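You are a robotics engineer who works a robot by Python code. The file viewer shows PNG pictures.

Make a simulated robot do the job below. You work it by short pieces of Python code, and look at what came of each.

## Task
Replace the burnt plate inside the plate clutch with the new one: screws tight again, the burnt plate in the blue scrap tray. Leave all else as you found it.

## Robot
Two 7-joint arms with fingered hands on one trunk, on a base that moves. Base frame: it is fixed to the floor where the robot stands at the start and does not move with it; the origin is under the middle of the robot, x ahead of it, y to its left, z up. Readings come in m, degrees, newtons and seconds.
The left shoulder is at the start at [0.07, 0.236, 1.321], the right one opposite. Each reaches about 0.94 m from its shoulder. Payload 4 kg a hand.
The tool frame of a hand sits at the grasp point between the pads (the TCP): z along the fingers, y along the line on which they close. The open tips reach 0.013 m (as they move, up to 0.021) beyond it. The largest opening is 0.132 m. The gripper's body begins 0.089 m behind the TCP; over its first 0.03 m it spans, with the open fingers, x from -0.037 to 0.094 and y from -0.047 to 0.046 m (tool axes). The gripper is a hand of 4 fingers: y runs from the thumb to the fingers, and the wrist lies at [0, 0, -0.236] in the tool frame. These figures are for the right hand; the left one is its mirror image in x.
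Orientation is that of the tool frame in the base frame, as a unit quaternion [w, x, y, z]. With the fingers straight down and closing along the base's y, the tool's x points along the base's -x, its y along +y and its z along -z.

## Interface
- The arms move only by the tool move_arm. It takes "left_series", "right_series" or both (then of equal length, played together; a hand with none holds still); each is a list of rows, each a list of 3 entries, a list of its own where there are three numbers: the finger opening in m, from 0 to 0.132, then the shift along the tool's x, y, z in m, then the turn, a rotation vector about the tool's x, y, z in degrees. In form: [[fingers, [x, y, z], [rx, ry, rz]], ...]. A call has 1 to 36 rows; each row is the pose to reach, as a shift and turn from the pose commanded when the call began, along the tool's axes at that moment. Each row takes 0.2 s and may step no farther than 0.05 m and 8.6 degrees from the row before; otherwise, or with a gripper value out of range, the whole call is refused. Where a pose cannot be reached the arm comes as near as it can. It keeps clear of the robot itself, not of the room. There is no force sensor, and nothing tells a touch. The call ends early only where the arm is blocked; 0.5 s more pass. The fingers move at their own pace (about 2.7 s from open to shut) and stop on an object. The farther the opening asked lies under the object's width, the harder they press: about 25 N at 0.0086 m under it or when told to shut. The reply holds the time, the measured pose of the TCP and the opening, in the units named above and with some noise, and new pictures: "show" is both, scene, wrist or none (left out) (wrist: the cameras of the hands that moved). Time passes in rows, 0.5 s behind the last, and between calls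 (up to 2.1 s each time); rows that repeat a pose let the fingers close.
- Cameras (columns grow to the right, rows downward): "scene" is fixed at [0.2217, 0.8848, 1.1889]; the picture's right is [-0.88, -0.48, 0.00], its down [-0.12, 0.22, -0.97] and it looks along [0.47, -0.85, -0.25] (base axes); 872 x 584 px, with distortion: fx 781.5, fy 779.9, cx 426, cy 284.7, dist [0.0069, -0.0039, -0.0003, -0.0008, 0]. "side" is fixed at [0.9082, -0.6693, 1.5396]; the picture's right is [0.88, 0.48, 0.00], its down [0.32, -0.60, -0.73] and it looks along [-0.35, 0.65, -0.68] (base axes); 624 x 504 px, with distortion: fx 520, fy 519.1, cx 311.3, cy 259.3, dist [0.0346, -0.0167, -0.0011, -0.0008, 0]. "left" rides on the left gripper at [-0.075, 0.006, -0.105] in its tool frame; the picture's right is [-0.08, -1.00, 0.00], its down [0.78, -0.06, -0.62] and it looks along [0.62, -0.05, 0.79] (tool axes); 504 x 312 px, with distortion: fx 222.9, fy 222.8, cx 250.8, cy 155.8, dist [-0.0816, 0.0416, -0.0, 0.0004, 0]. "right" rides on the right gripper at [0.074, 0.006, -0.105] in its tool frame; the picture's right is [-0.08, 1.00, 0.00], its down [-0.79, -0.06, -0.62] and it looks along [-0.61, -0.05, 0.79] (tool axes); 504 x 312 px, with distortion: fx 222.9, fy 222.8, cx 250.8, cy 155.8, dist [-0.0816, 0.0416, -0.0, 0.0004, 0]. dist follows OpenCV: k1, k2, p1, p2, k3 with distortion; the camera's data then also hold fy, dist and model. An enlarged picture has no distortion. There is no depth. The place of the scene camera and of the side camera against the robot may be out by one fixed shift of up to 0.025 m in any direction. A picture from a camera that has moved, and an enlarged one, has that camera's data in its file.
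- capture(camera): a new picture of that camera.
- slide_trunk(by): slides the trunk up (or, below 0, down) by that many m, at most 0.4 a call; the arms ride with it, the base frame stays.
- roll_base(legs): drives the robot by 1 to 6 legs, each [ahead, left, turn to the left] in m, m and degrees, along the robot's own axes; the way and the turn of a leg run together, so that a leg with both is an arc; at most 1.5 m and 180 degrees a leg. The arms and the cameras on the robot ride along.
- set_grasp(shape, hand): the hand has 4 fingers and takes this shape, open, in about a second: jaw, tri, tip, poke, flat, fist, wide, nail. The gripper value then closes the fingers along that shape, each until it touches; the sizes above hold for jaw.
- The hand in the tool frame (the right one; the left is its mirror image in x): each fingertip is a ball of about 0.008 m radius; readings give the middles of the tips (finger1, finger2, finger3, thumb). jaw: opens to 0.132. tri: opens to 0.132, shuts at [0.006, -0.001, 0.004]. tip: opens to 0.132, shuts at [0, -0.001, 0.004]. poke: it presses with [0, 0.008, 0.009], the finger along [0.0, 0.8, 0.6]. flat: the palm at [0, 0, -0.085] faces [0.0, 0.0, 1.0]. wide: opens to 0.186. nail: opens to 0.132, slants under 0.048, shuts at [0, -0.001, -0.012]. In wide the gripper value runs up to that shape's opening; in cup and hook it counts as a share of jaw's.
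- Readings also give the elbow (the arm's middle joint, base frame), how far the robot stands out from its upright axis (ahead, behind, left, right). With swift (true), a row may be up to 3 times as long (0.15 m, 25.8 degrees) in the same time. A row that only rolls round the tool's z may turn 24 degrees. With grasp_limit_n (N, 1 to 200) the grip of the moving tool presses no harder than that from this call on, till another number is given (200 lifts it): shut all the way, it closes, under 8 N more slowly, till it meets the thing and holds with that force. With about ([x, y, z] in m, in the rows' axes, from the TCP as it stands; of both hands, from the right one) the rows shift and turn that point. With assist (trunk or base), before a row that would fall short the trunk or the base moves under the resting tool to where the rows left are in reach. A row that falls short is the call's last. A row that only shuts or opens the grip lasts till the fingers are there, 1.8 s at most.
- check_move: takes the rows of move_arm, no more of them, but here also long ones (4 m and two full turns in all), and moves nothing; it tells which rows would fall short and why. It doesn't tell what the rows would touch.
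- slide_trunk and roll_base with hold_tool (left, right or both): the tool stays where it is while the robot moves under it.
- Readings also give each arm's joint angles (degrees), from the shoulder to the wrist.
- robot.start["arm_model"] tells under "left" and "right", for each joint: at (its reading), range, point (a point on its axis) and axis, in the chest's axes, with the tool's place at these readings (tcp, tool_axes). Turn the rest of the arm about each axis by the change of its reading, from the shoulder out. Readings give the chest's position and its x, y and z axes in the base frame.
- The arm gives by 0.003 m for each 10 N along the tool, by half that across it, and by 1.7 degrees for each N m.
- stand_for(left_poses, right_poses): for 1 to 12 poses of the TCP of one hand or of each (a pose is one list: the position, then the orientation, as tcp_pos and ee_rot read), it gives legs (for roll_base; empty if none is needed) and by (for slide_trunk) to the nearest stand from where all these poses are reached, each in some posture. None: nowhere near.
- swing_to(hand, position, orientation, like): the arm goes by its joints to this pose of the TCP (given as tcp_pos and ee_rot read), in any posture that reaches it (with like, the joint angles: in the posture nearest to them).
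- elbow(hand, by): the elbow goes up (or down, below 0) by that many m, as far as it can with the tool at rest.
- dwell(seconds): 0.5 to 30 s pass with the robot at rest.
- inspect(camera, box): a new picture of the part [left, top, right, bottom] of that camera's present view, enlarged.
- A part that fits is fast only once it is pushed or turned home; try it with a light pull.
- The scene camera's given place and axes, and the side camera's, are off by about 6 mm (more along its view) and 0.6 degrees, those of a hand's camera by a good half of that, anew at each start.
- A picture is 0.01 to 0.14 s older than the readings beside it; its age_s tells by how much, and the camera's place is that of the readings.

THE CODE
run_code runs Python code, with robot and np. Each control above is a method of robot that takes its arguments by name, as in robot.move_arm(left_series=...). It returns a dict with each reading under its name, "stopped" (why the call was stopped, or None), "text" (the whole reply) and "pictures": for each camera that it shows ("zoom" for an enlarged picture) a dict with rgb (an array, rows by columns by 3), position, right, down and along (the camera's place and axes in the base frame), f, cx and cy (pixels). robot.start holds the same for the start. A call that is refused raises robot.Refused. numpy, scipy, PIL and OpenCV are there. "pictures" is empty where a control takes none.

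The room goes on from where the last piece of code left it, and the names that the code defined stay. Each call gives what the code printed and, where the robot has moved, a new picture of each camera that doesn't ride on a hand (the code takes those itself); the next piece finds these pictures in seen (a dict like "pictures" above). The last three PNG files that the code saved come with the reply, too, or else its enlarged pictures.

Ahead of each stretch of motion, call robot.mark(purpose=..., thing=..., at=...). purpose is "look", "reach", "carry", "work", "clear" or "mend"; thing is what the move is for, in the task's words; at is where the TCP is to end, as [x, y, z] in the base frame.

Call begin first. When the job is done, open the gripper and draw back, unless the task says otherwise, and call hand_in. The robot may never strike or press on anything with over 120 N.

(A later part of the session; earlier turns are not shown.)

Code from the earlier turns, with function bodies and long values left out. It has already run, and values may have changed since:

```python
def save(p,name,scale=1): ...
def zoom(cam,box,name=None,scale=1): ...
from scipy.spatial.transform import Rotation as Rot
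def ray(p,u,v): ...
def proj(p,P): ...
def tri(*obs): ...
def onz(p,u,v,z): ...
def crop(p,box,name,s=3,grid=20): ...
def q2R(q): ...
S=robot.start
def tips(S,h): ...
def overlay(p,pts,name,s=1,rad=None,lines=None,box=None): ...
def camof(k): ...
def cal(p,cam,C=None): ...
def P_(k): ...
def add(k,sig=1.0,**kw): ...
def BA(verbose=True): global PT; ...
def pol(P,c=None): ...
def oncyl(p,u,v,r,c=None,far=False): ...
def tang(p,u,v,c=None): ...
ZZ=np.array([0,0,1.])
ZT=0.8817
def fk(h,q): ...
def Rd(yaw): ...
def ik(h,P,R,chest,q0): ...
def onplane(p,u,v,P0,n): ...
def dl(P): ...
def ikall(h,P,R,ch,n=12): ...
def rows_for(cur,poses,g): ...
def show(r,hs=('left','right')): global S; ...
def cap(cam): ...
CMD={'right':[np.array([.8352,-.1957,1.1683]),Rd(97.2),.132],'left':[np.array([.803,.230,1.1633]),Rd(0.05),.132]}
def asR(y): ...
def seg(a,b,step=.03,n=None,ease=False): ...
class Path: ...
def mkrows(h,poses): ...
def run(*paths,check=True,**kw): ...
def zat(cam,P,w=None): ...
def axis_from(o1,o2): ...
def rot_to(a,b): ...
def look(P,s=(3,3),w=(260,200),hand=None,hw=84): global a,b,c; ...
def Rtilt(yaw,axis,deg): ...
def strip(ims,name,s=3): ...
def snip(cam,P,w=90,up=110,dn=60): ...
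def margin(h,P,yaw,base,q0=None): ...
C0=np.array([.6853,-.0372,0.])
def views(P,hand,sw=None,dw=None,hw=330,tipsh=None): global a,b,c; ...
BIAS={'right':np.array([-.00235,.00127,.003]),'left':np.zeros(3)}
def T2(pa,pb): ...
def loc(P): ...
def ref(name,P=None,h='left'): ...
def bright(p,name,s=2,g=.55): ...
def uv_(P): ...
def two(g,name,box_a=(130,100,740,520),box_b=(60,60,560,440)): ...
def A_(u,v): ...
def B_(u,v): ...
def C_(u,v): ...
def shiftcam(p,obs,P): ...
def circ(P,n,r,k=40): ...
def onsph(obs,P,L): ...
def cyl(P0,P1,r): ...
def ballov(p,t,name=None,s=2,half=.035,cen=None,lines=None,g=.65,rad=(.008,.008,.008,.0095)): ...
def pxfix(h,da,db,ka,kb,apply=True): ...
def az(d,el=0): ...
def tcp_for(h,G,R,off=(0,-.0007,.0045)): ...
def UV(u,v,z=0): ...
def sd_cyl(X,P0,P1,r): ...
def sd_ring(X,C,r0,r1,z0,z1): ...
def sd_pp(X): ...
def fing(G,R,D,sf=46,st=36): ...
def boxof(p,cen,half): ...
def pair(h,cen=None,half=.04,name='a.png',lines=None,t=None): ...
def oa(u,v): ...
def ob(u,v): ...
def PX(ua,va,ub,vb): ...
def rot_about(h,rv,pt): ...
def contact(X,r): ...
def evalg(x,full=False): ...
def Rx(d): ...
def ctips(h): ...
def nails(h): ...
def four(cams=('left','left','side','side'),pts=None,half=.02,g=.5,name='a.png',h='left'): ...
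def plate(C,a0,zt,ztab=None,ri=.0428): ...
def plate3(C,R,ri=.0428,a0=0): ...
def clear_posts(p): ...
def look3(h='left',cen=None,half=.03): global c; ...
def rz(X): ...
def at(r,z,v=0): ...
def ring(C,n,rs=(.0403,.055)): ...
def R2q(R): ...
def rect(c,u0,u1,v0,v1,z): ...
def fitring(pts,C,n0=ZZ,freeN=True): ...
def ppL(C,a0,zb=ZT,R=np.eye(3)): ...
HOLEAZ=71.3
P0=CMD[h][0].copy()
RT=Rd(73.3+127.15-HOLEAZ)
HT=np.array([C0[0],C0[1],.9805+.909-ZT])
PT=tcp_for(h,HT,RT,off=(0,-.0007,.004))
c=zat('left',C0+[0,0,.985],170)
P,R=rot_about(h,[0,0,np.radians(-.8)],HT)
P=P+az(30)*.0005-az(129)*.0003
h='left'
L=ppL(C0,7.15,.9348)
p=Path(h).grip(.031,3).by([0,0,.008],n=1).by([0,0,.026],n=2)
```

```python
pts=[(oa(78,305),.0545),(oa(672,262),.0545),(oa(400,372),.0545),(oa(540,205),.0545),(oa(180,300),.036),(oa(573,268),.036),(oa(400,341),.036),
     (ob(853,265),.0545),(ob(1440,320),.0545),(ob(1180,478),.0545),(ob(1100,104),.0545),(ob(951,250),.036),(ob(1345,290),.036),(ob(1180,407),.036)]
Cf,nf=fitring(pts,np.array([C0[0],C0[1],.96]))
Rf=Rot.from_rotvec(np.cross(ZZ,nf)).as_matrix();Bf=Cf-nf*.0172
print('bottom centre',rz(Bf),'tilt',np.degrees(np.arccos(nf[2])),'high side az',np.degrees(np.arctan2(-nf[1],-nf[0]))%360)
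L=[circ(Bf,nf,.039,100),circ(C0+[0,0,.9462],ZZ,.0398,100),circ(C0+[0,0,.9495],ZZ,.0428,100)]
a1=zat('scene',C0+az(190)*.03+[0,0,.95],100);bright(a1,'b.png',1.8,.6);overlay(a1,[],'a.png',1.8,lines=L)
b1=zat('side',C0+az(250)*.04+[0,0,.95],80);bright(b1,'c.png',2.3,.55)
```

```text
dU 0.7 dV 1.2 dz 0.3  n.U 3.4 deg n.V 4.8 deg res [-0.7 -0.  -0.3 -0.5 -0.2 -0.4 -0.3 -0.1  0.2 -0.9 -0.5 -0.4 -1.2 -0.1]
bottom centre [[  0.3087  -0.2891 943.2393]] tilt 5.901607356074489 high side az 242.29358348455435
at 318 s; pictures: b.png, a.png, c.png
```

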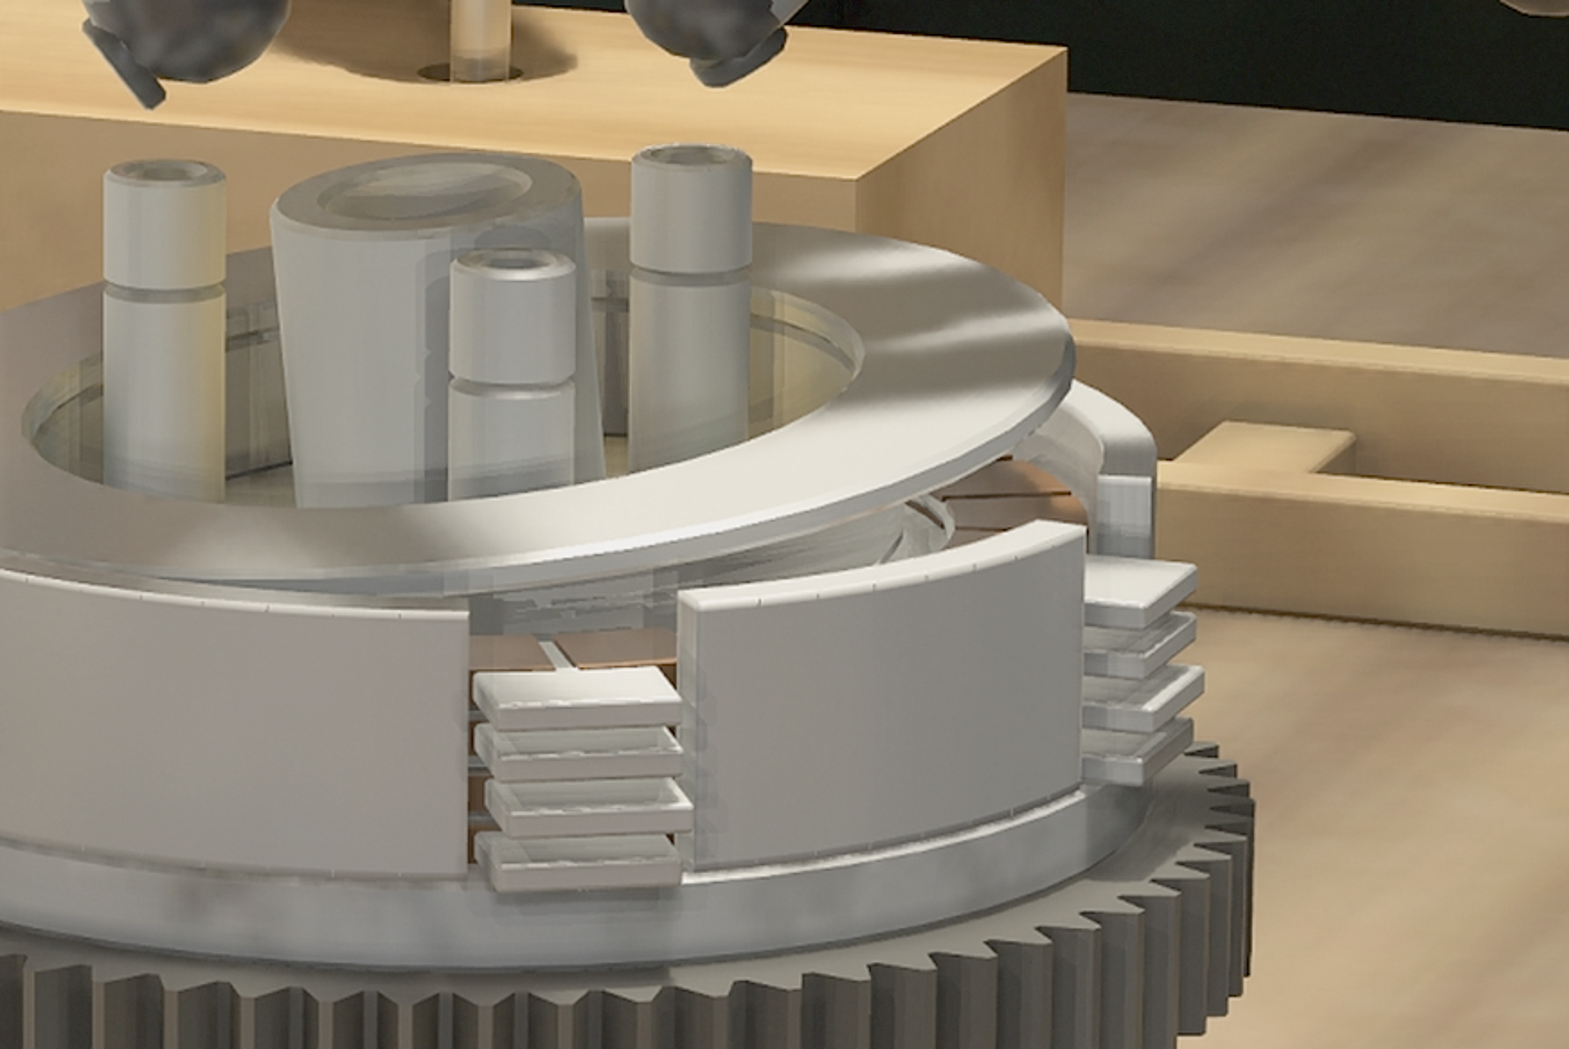

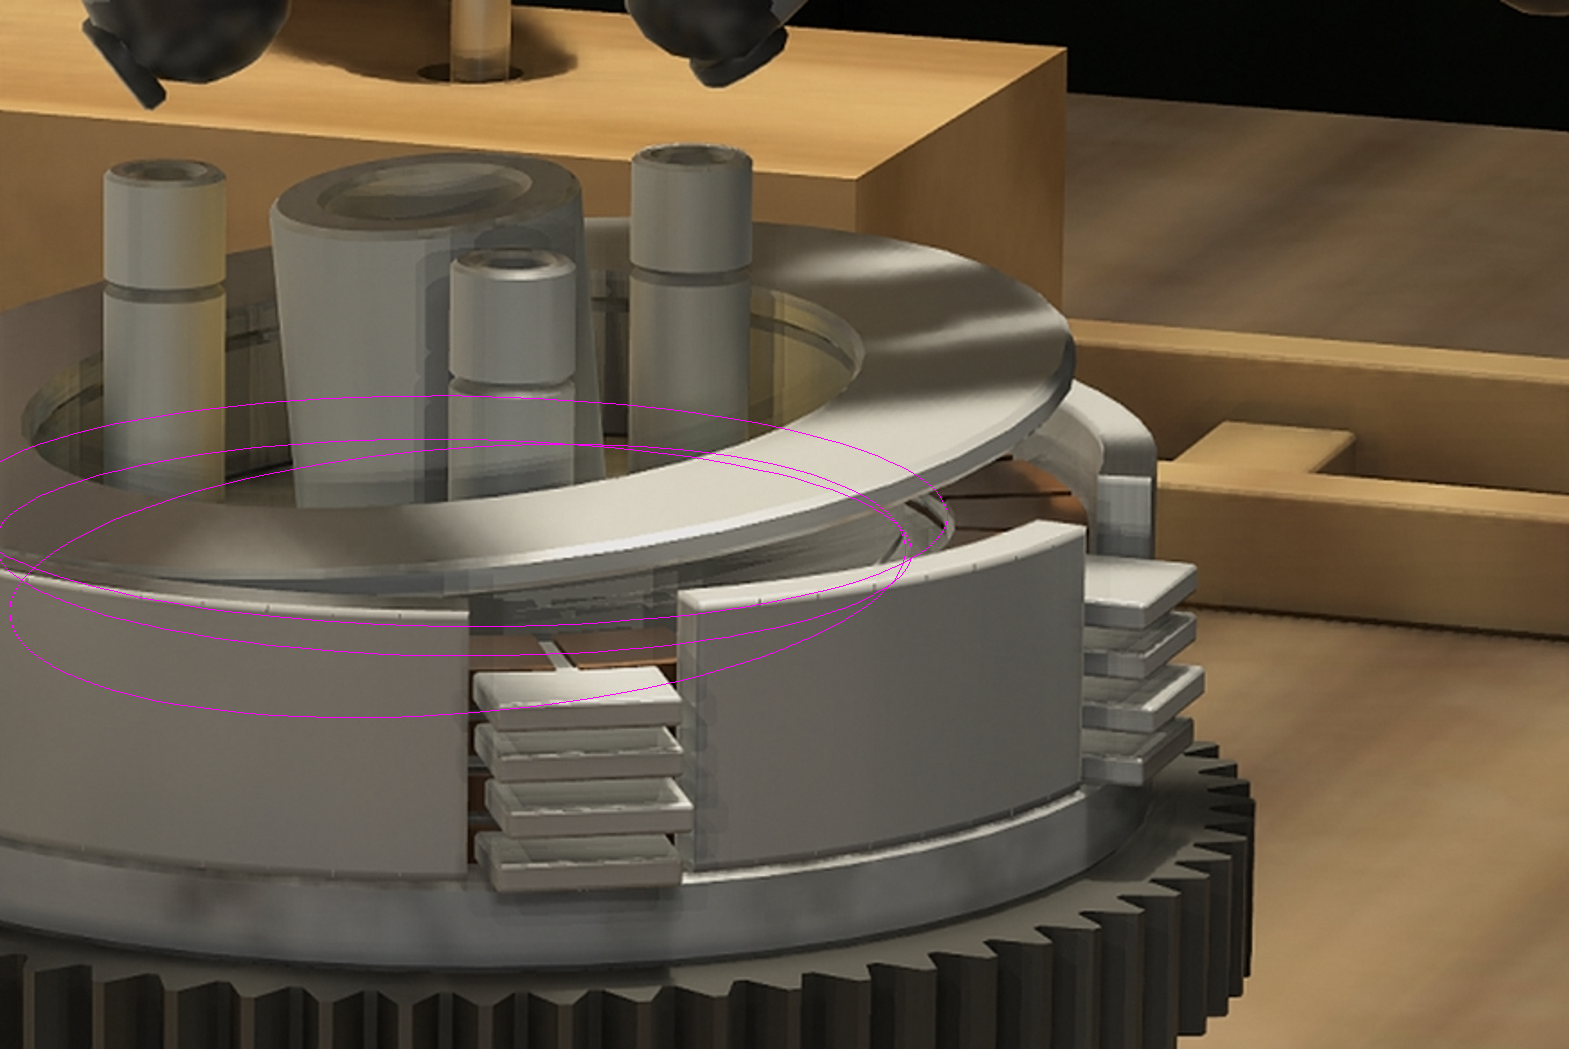

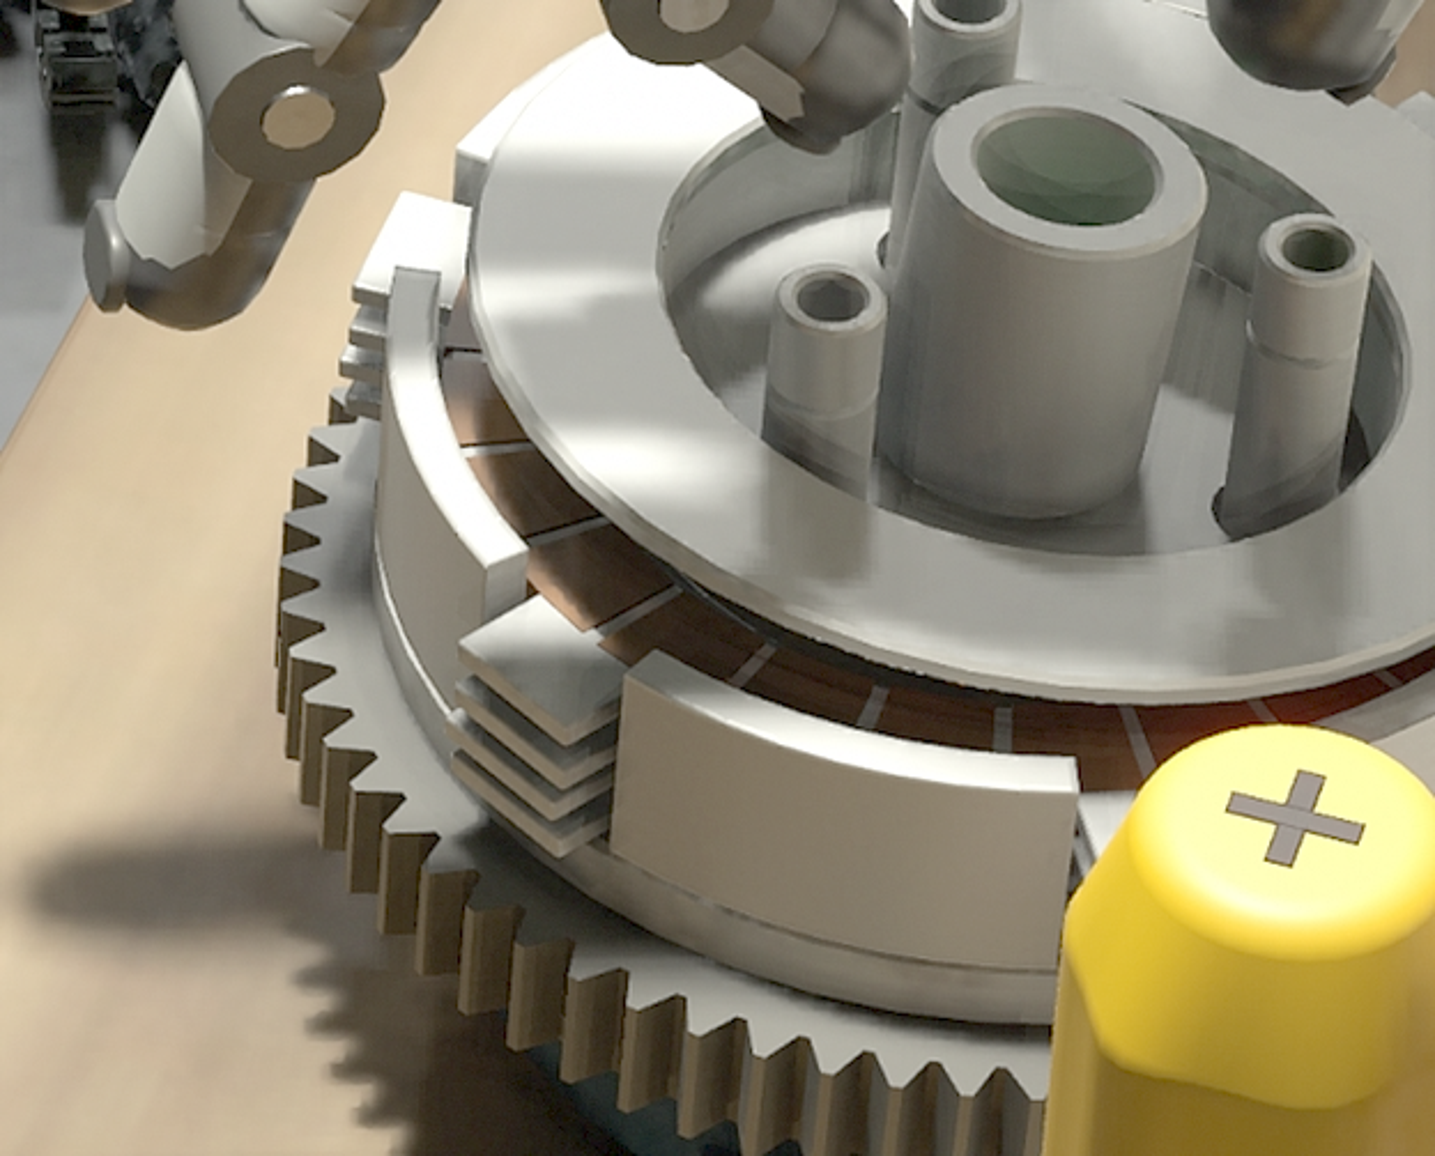

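```python
h='left'
RT=CMD[h][1].copy()
Bf=Cf-nf*.0172-[0,0,.0005]
G=Bf+nf*.0265
Rg=Rf@RT
PG=tcp_for(h,G,Rg,off=(0,-.0007,.004))
robot.mark(purpose='mend',thing='pressure plate caught on a steel plate',at=PG.tolist())
p=Path(h).to(PG+nf*.014,Rg,g=.034,n=2).to(PG,n=3).grip(.014,4)
run(p,grasp_limit_n=11)
pair(h,cen=C0+[0,0,.965],half=.065,lines=ppL(Bf,7.15,Bf[2],Rf),name='b.png')
G2=np.array([C0[0],C0[1],.9478+.0265])+az(62)*.0008
P2=tcp_for(h,G2,RT,off=(0,-.0007,.004))
p=Path(h).to(P2,RT,n=4)
run(p)
pair(h,cen=C0+[0,0,.965],half=.065,lines=ppL(C0,7.15,.9478))
c=zat('left',C0+[0,0,.96],200);overlay(c,[],'c.png',2.2,lines=[])
```

```text
t 321.1 stopped None
left [ 0.687  -0.0331  0.973 ] yaw 128.2 z [-0.0508 -0.0863 -0.995 ] gap 0.0238 [106, 37, -117, 119, -64, 7, 28]
 rows 9 reading-cmd mm [-1.3  0.3  1.9]
t 322.4 stopped None
left [ 0.684  -0.0345  0.9775] yaw 128.2 z [-0.0009 -0.0018 -1.    ] gap 0.0235 [107, 33, -117, 121, -68, 4, 33]
 rows 4 reading-cmd mm [-3.5  0.6  1.2]
at 322 s; pictures: scene, side, b.png, a.png, c.png
```

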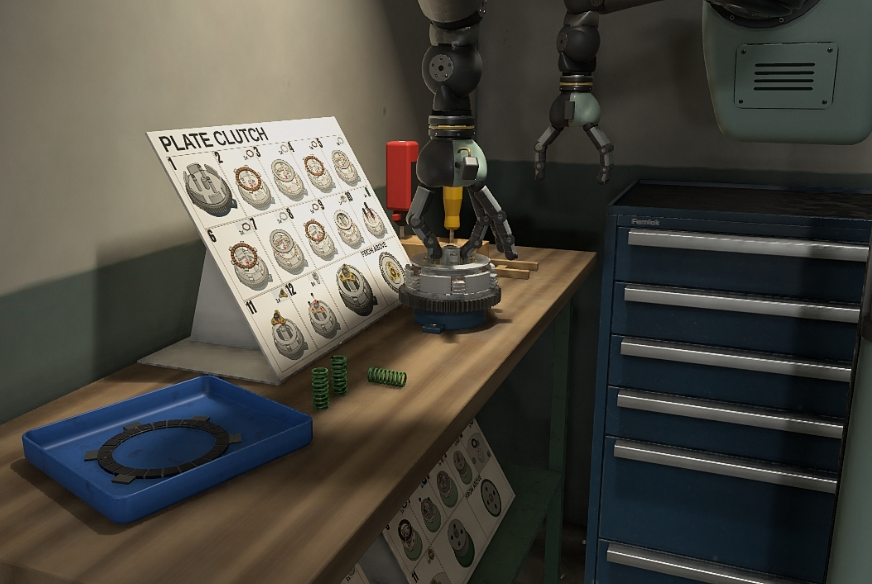

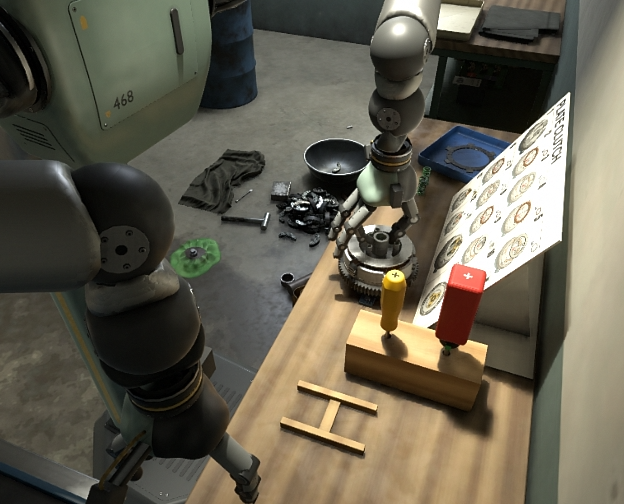

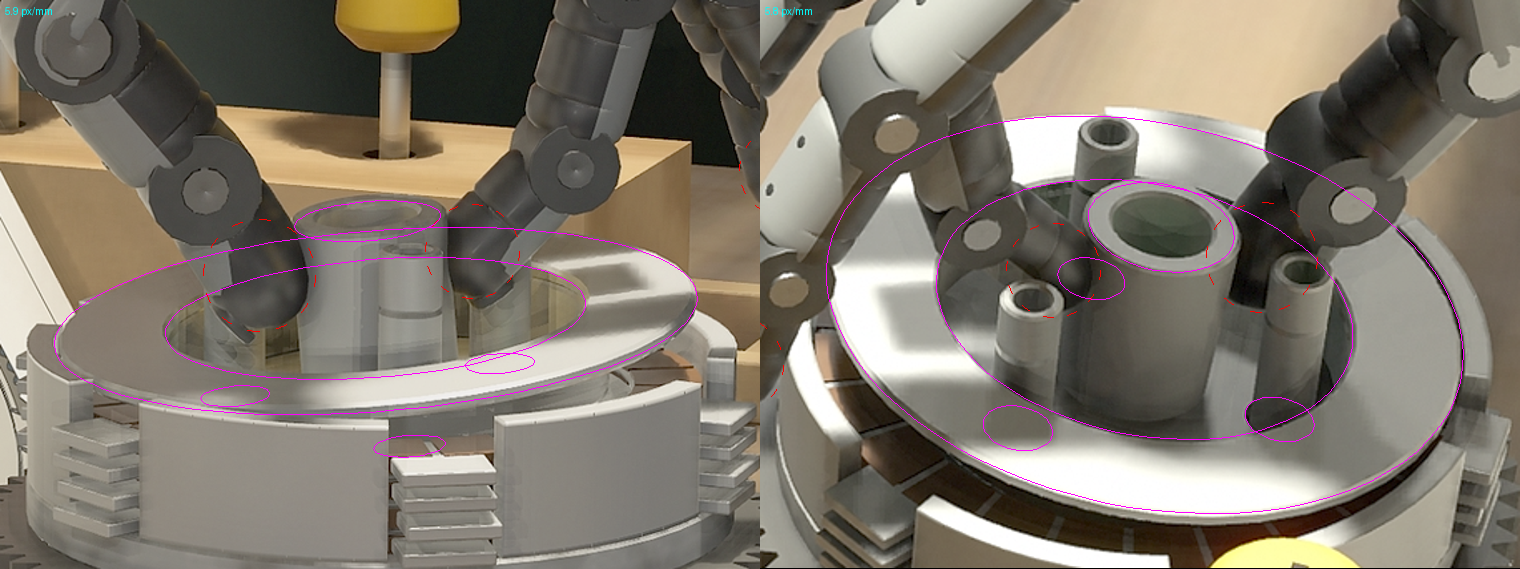

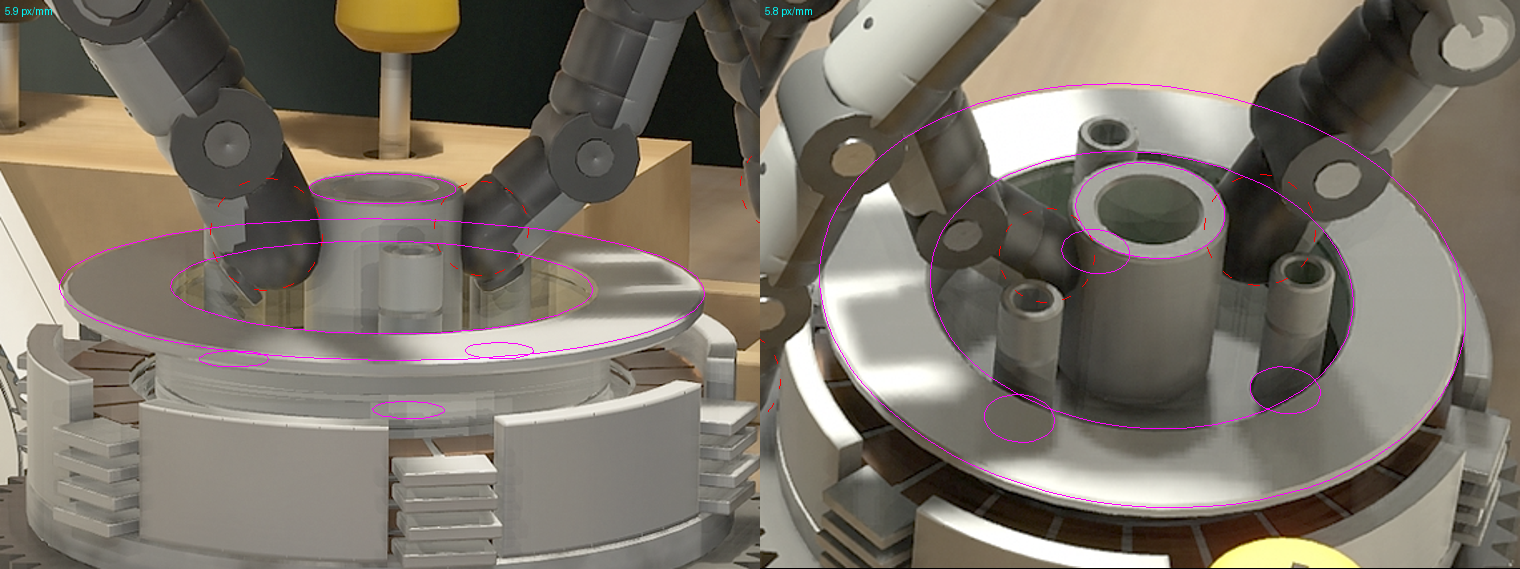

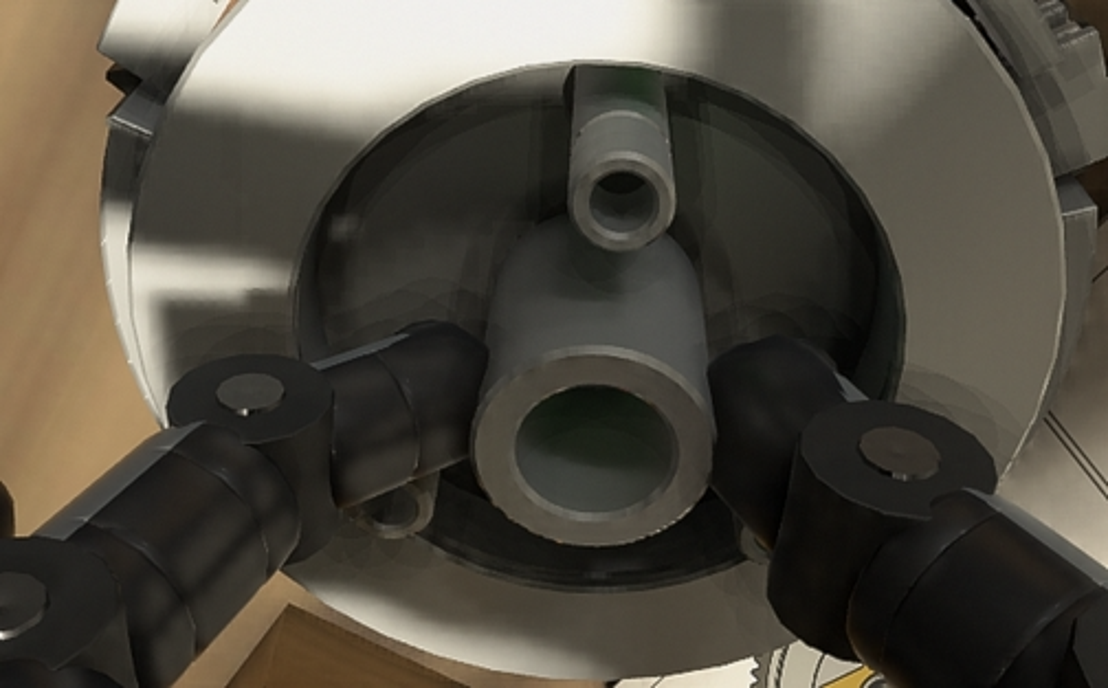

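```python
h='left'
p=Path(h).by(az(55)*.0013,n=1).wait(1).by([0,0,-.005],n=4)
run(p)
pair(h,cen=C0+[0,0,.96],half=.065,lines=ppL(C0+az(55)*.001,7.15,.9428))
```

```text
t 323.9 stopped None
left [ 0.6853 -0.0349  0.9728] yaw 128.2 z [-0.0017 -0.0036 -1.    ] gap 0.0231 [107, 33, -117, 120, -68, 3, 33]
 rows 6 reading-cmd mm [-3.  -0.8  1.5]
at 324 s; pictures: scene, side, a.png
```

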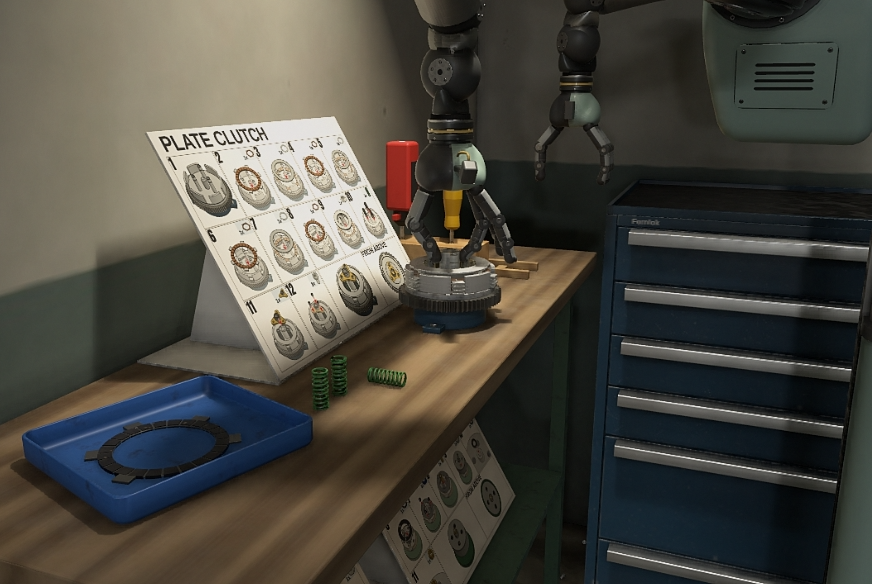

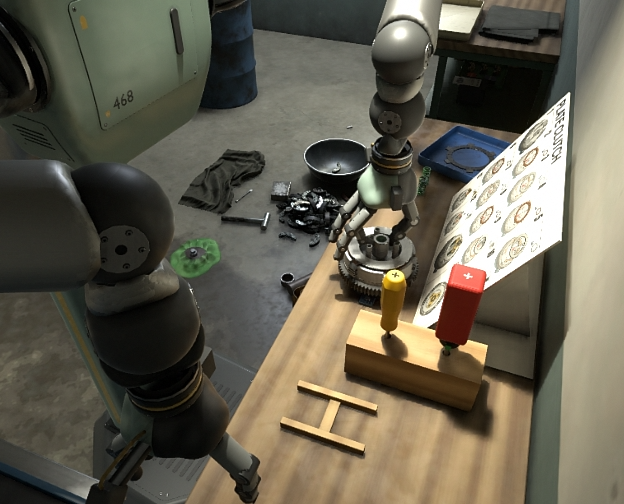

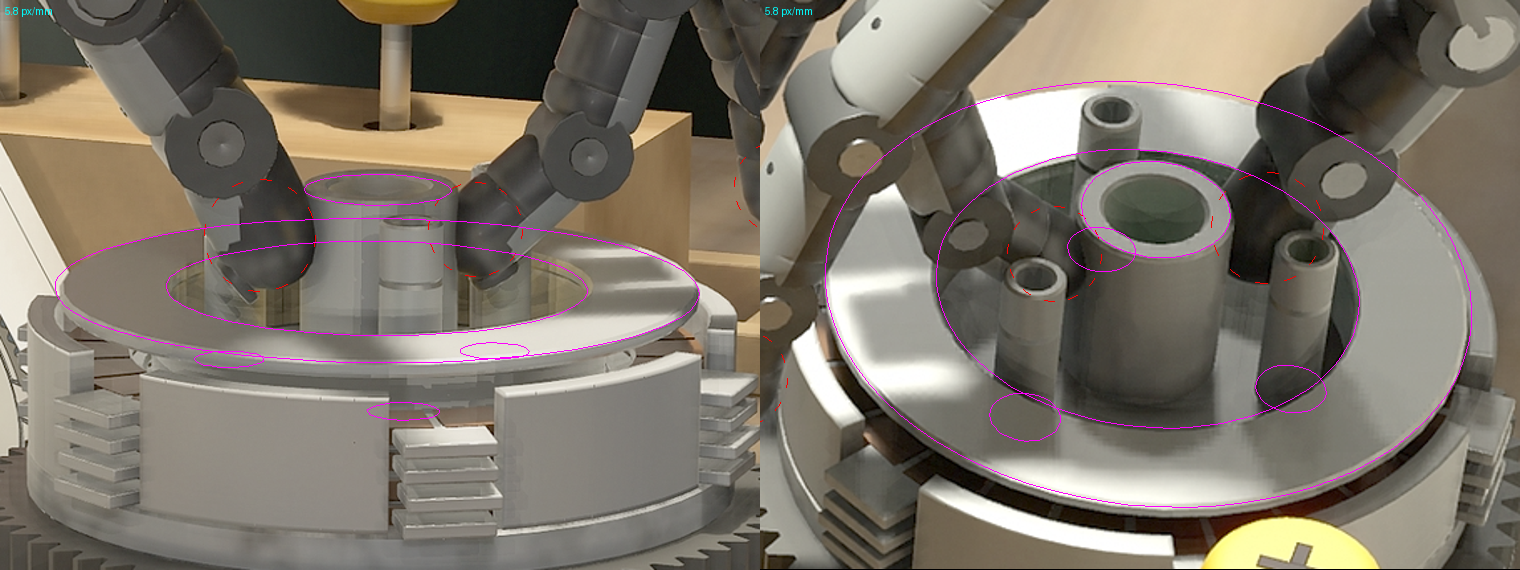

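```python
h='left'
p=Path(h).by(-az(55)*.0005+[0,0,-.001],n=1).by([0,0,-.007],n=5)
run(p)
pair(h,cen=C0+[0,0,.955],half=.065,lines=ppL(C0+az(55)*.0005,7.15,.9348))
```

```text
t 325.3 stopped None
left [ 0.6842 -0.0356  0.9674] yaw 128.0 z [ 0.0018 -0.0009 -1.    ] gap 0.0231 [106, 33, -117, 120, -67, 2, 33]
 rows 6 reading-cmd mm [-3.8 -1.1  4.1]
at 325 s; pictures: scene, side, a.png
```

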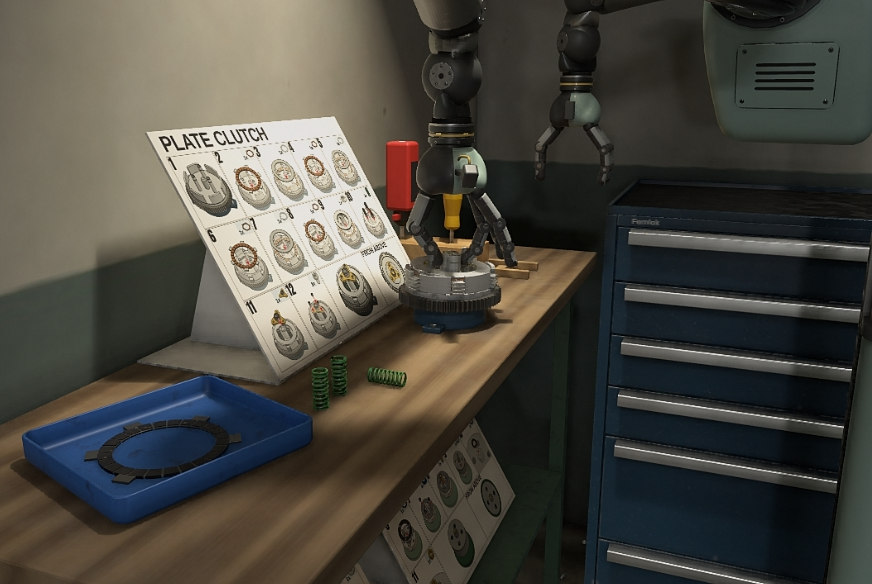

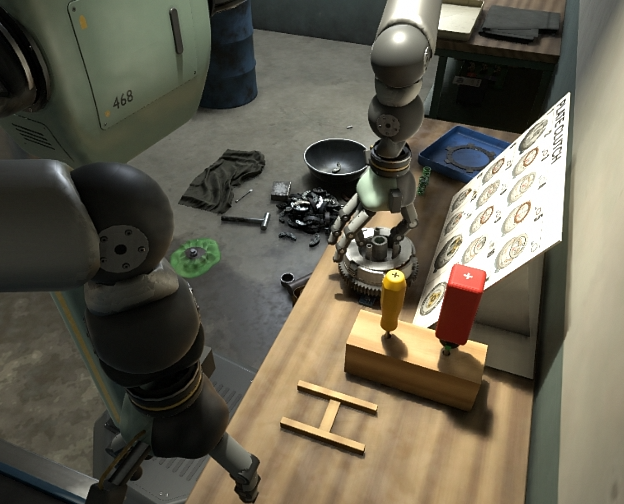

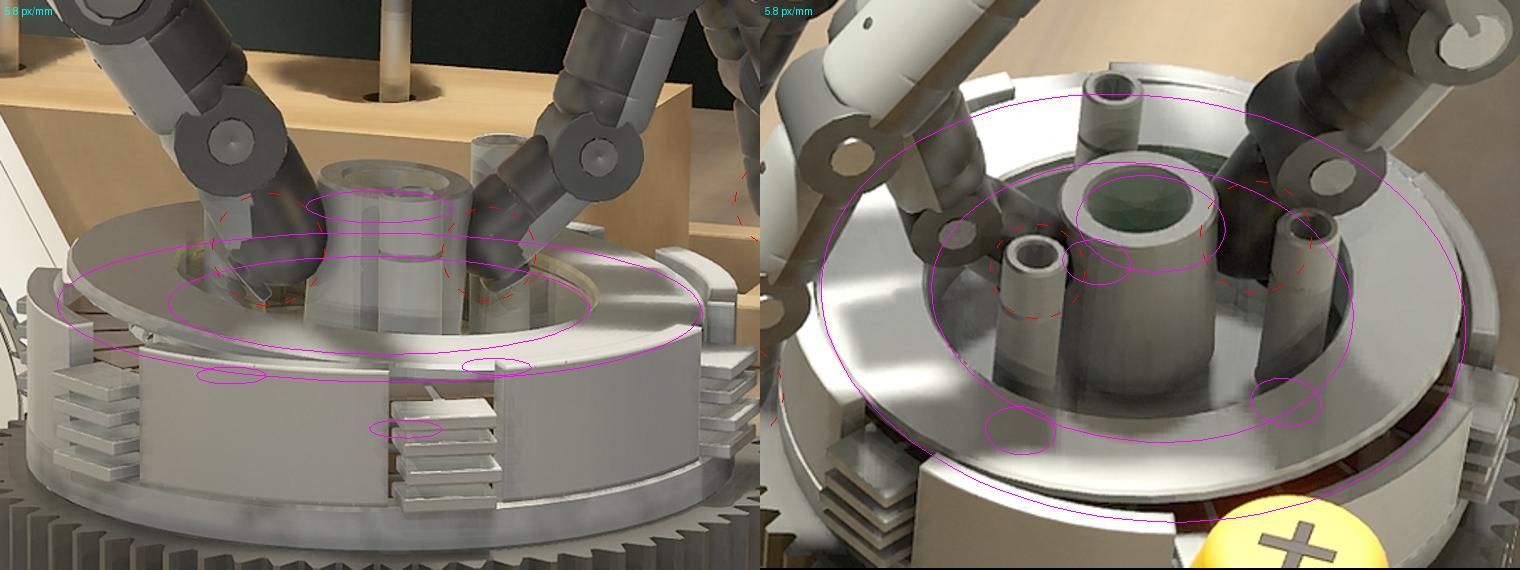

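```python
pts=[(oa(69,256),.0545),(oa(703,308),.0545),(oa(400,359),.0545),(oa(150,209),.0545),(oa(176,262),.036),(oa(598,293),.036),(oa(400,336),.036),
     (ob(1454,280),.0545),(ob(1150,491),.0545),(ob(1150,76),.0545),(ob(924,280),.036),(ob(1346,280),.036),(ob(1150,415),.036),(ob(900,424),.0545)]
Cf,nf=fitring(pts,np.array([C0[0],C0[1],.956]))
Rf=Rot.from_rotvec(np.cross(ZZ,nf)).as_matrix();Bf=Cf-nf*.0172
print('bottom centre',rz(Bf),'tilt',np.degrees(np.arccos(nf[2])),'high side az',np.degrees(np.arctan2(-nf[1],-nf[0]))%360)
pair(h,cen=C0+[0,0,.955],half=.065,lines=ppL(Bf,7.15,Bf[2],Rf))
```

```text
dU -1.5 dV 0.9 dz 0.6  n.U -4.9 deg n.V -0.8 deg res [-0.2  0.5  0.6 -0.1 -0.4 -0.3 -0.4  0.8  0.   0.1  0.1  0.3 -0.   0. ]
bottom centre [[  0.0642   1.1573 939.4205]] tilt 5.006484335112705 high side az 16.16033963223485
at 325 s; pictures: a.png
```

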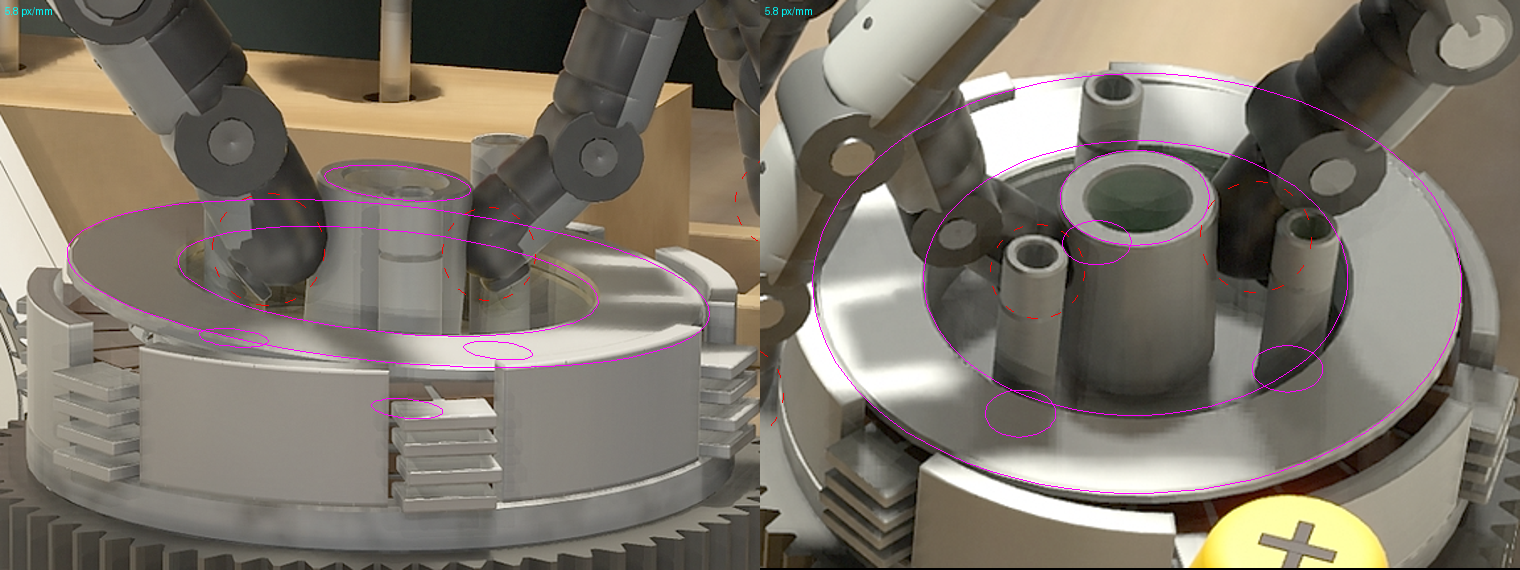

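```python
h='left'
Hreal=CMD[h][0]+BIAS[h]+np.array([-.0006,0,.0022])
Rq=Rot.from_rotvec(Rot.from_matrix(Rf).as_rotvec()*.8).as_matrix()
Gp=Hreal+CMD[h][1]@np.array([0,-.0007,.004]);hgt=(Gp-Bf)@nf;print('grip height',hgt,'off axis',(Gp-Bf-nf*hgt)*1000)
G2=np.array([C0[0],C0[1],.9433+hgt])+az(196)*.0006+(Gp-Bf-nf*hgt)+az(97)*.0005
R2=Rq.T@CMD[h][1]
P2=tcp_for(h,G2,R2,off=(0,-.0007,.004));print((G2-Gp)*1000)
p=Path(h).to(P2,R2,n=4)
run(p)
pair(h,cen=C0+[0,0,.955],half=.065,lines=ppL(C0+az(196)*.0006,7.15,.9433))
c=zat('left',C0+[0,0,.96],200);overlay(c,[],'c.png',2.2,lines=[])
```

```text
grip height 0.02394521832274924 off axis [2.4493 0.803  0.2257]
[ 1.5771 -0.2278  3.9709]
t 326.5 stopped None
left [ 0.6852 -0.0346  0.9729] yaw 128.0 z [-0.0705 -0.0167 -0.9974] gap 0.0238 [106, 33, -117, 117, -68, 8, 30]
 rows 4 reading-cmd mm [-4.   0.   3.4]
at 326 s; pictures: scene, side, a.png, c.png
```

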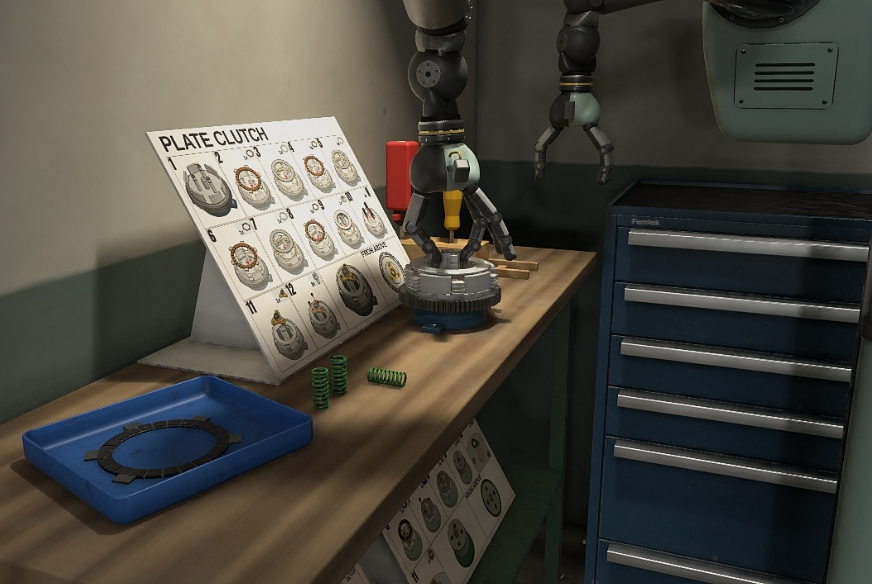

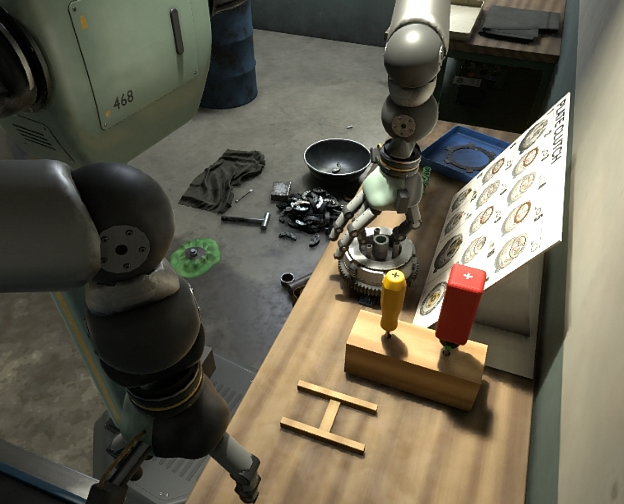

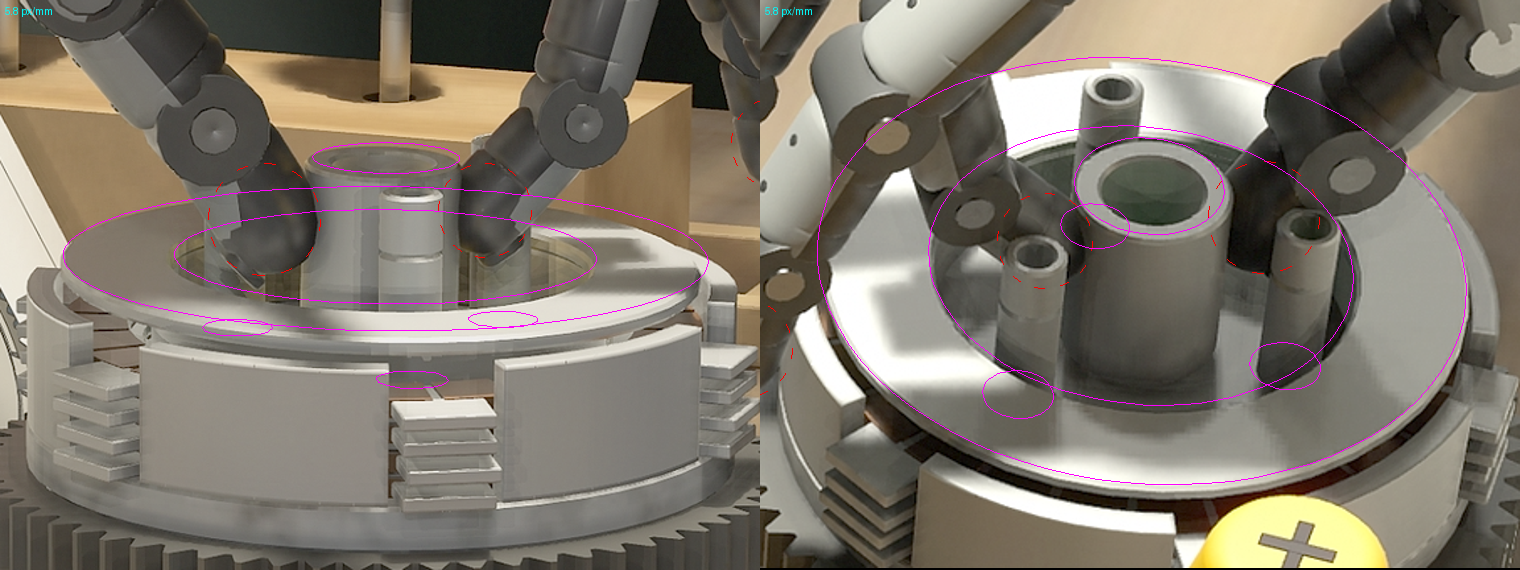

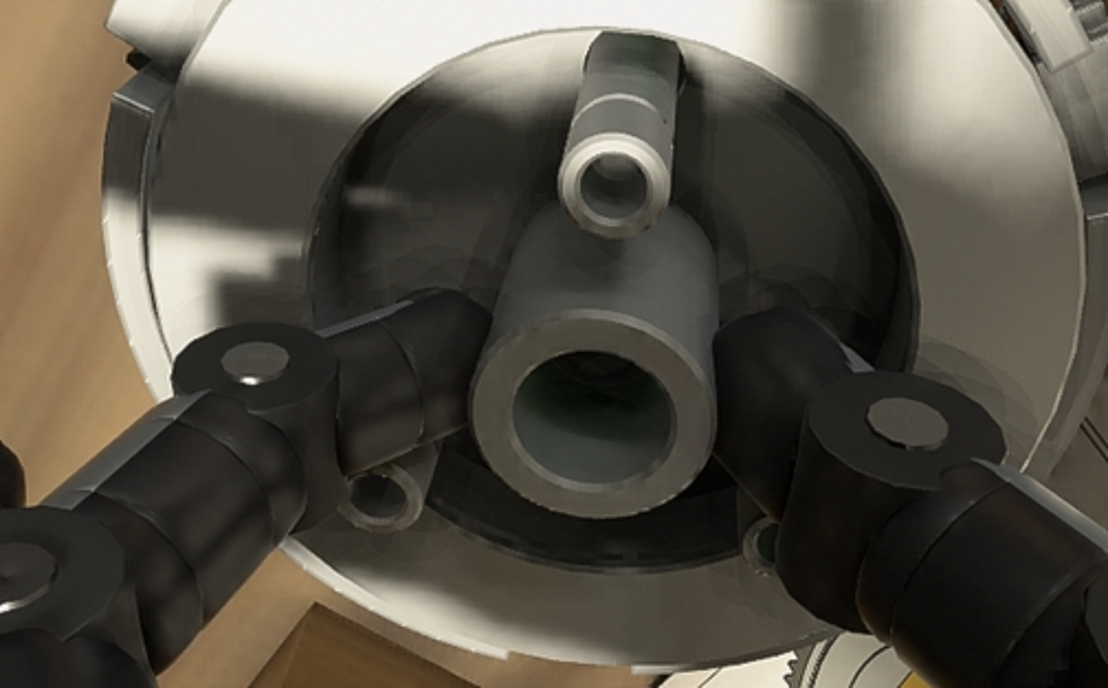

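```python
h='left'
p=Path(h).by([0,0,.0012],n=1).by(az(196)*.0016,n=1).wait(1).by([0,0,-.0045],n=4)
run(p)
pair(h,cen=C0+[0,0,.955],half=.065,lines=ppL(C0+az(196)*.0008,7.15,.9385))
```

```text
t 328.3 stopped None
left [ 0.6836 -0.0362  0.9683] yaw 128.1 z [-0.0669 -0.0141 -0.9977] gap 0.0242 [106, 32, -118, 117, -67, 7, 30]
 rows 7 reading-cmd mm [-4.1 -1.1  2.1]
at 328 s; pictures: scene, side, a.png
```

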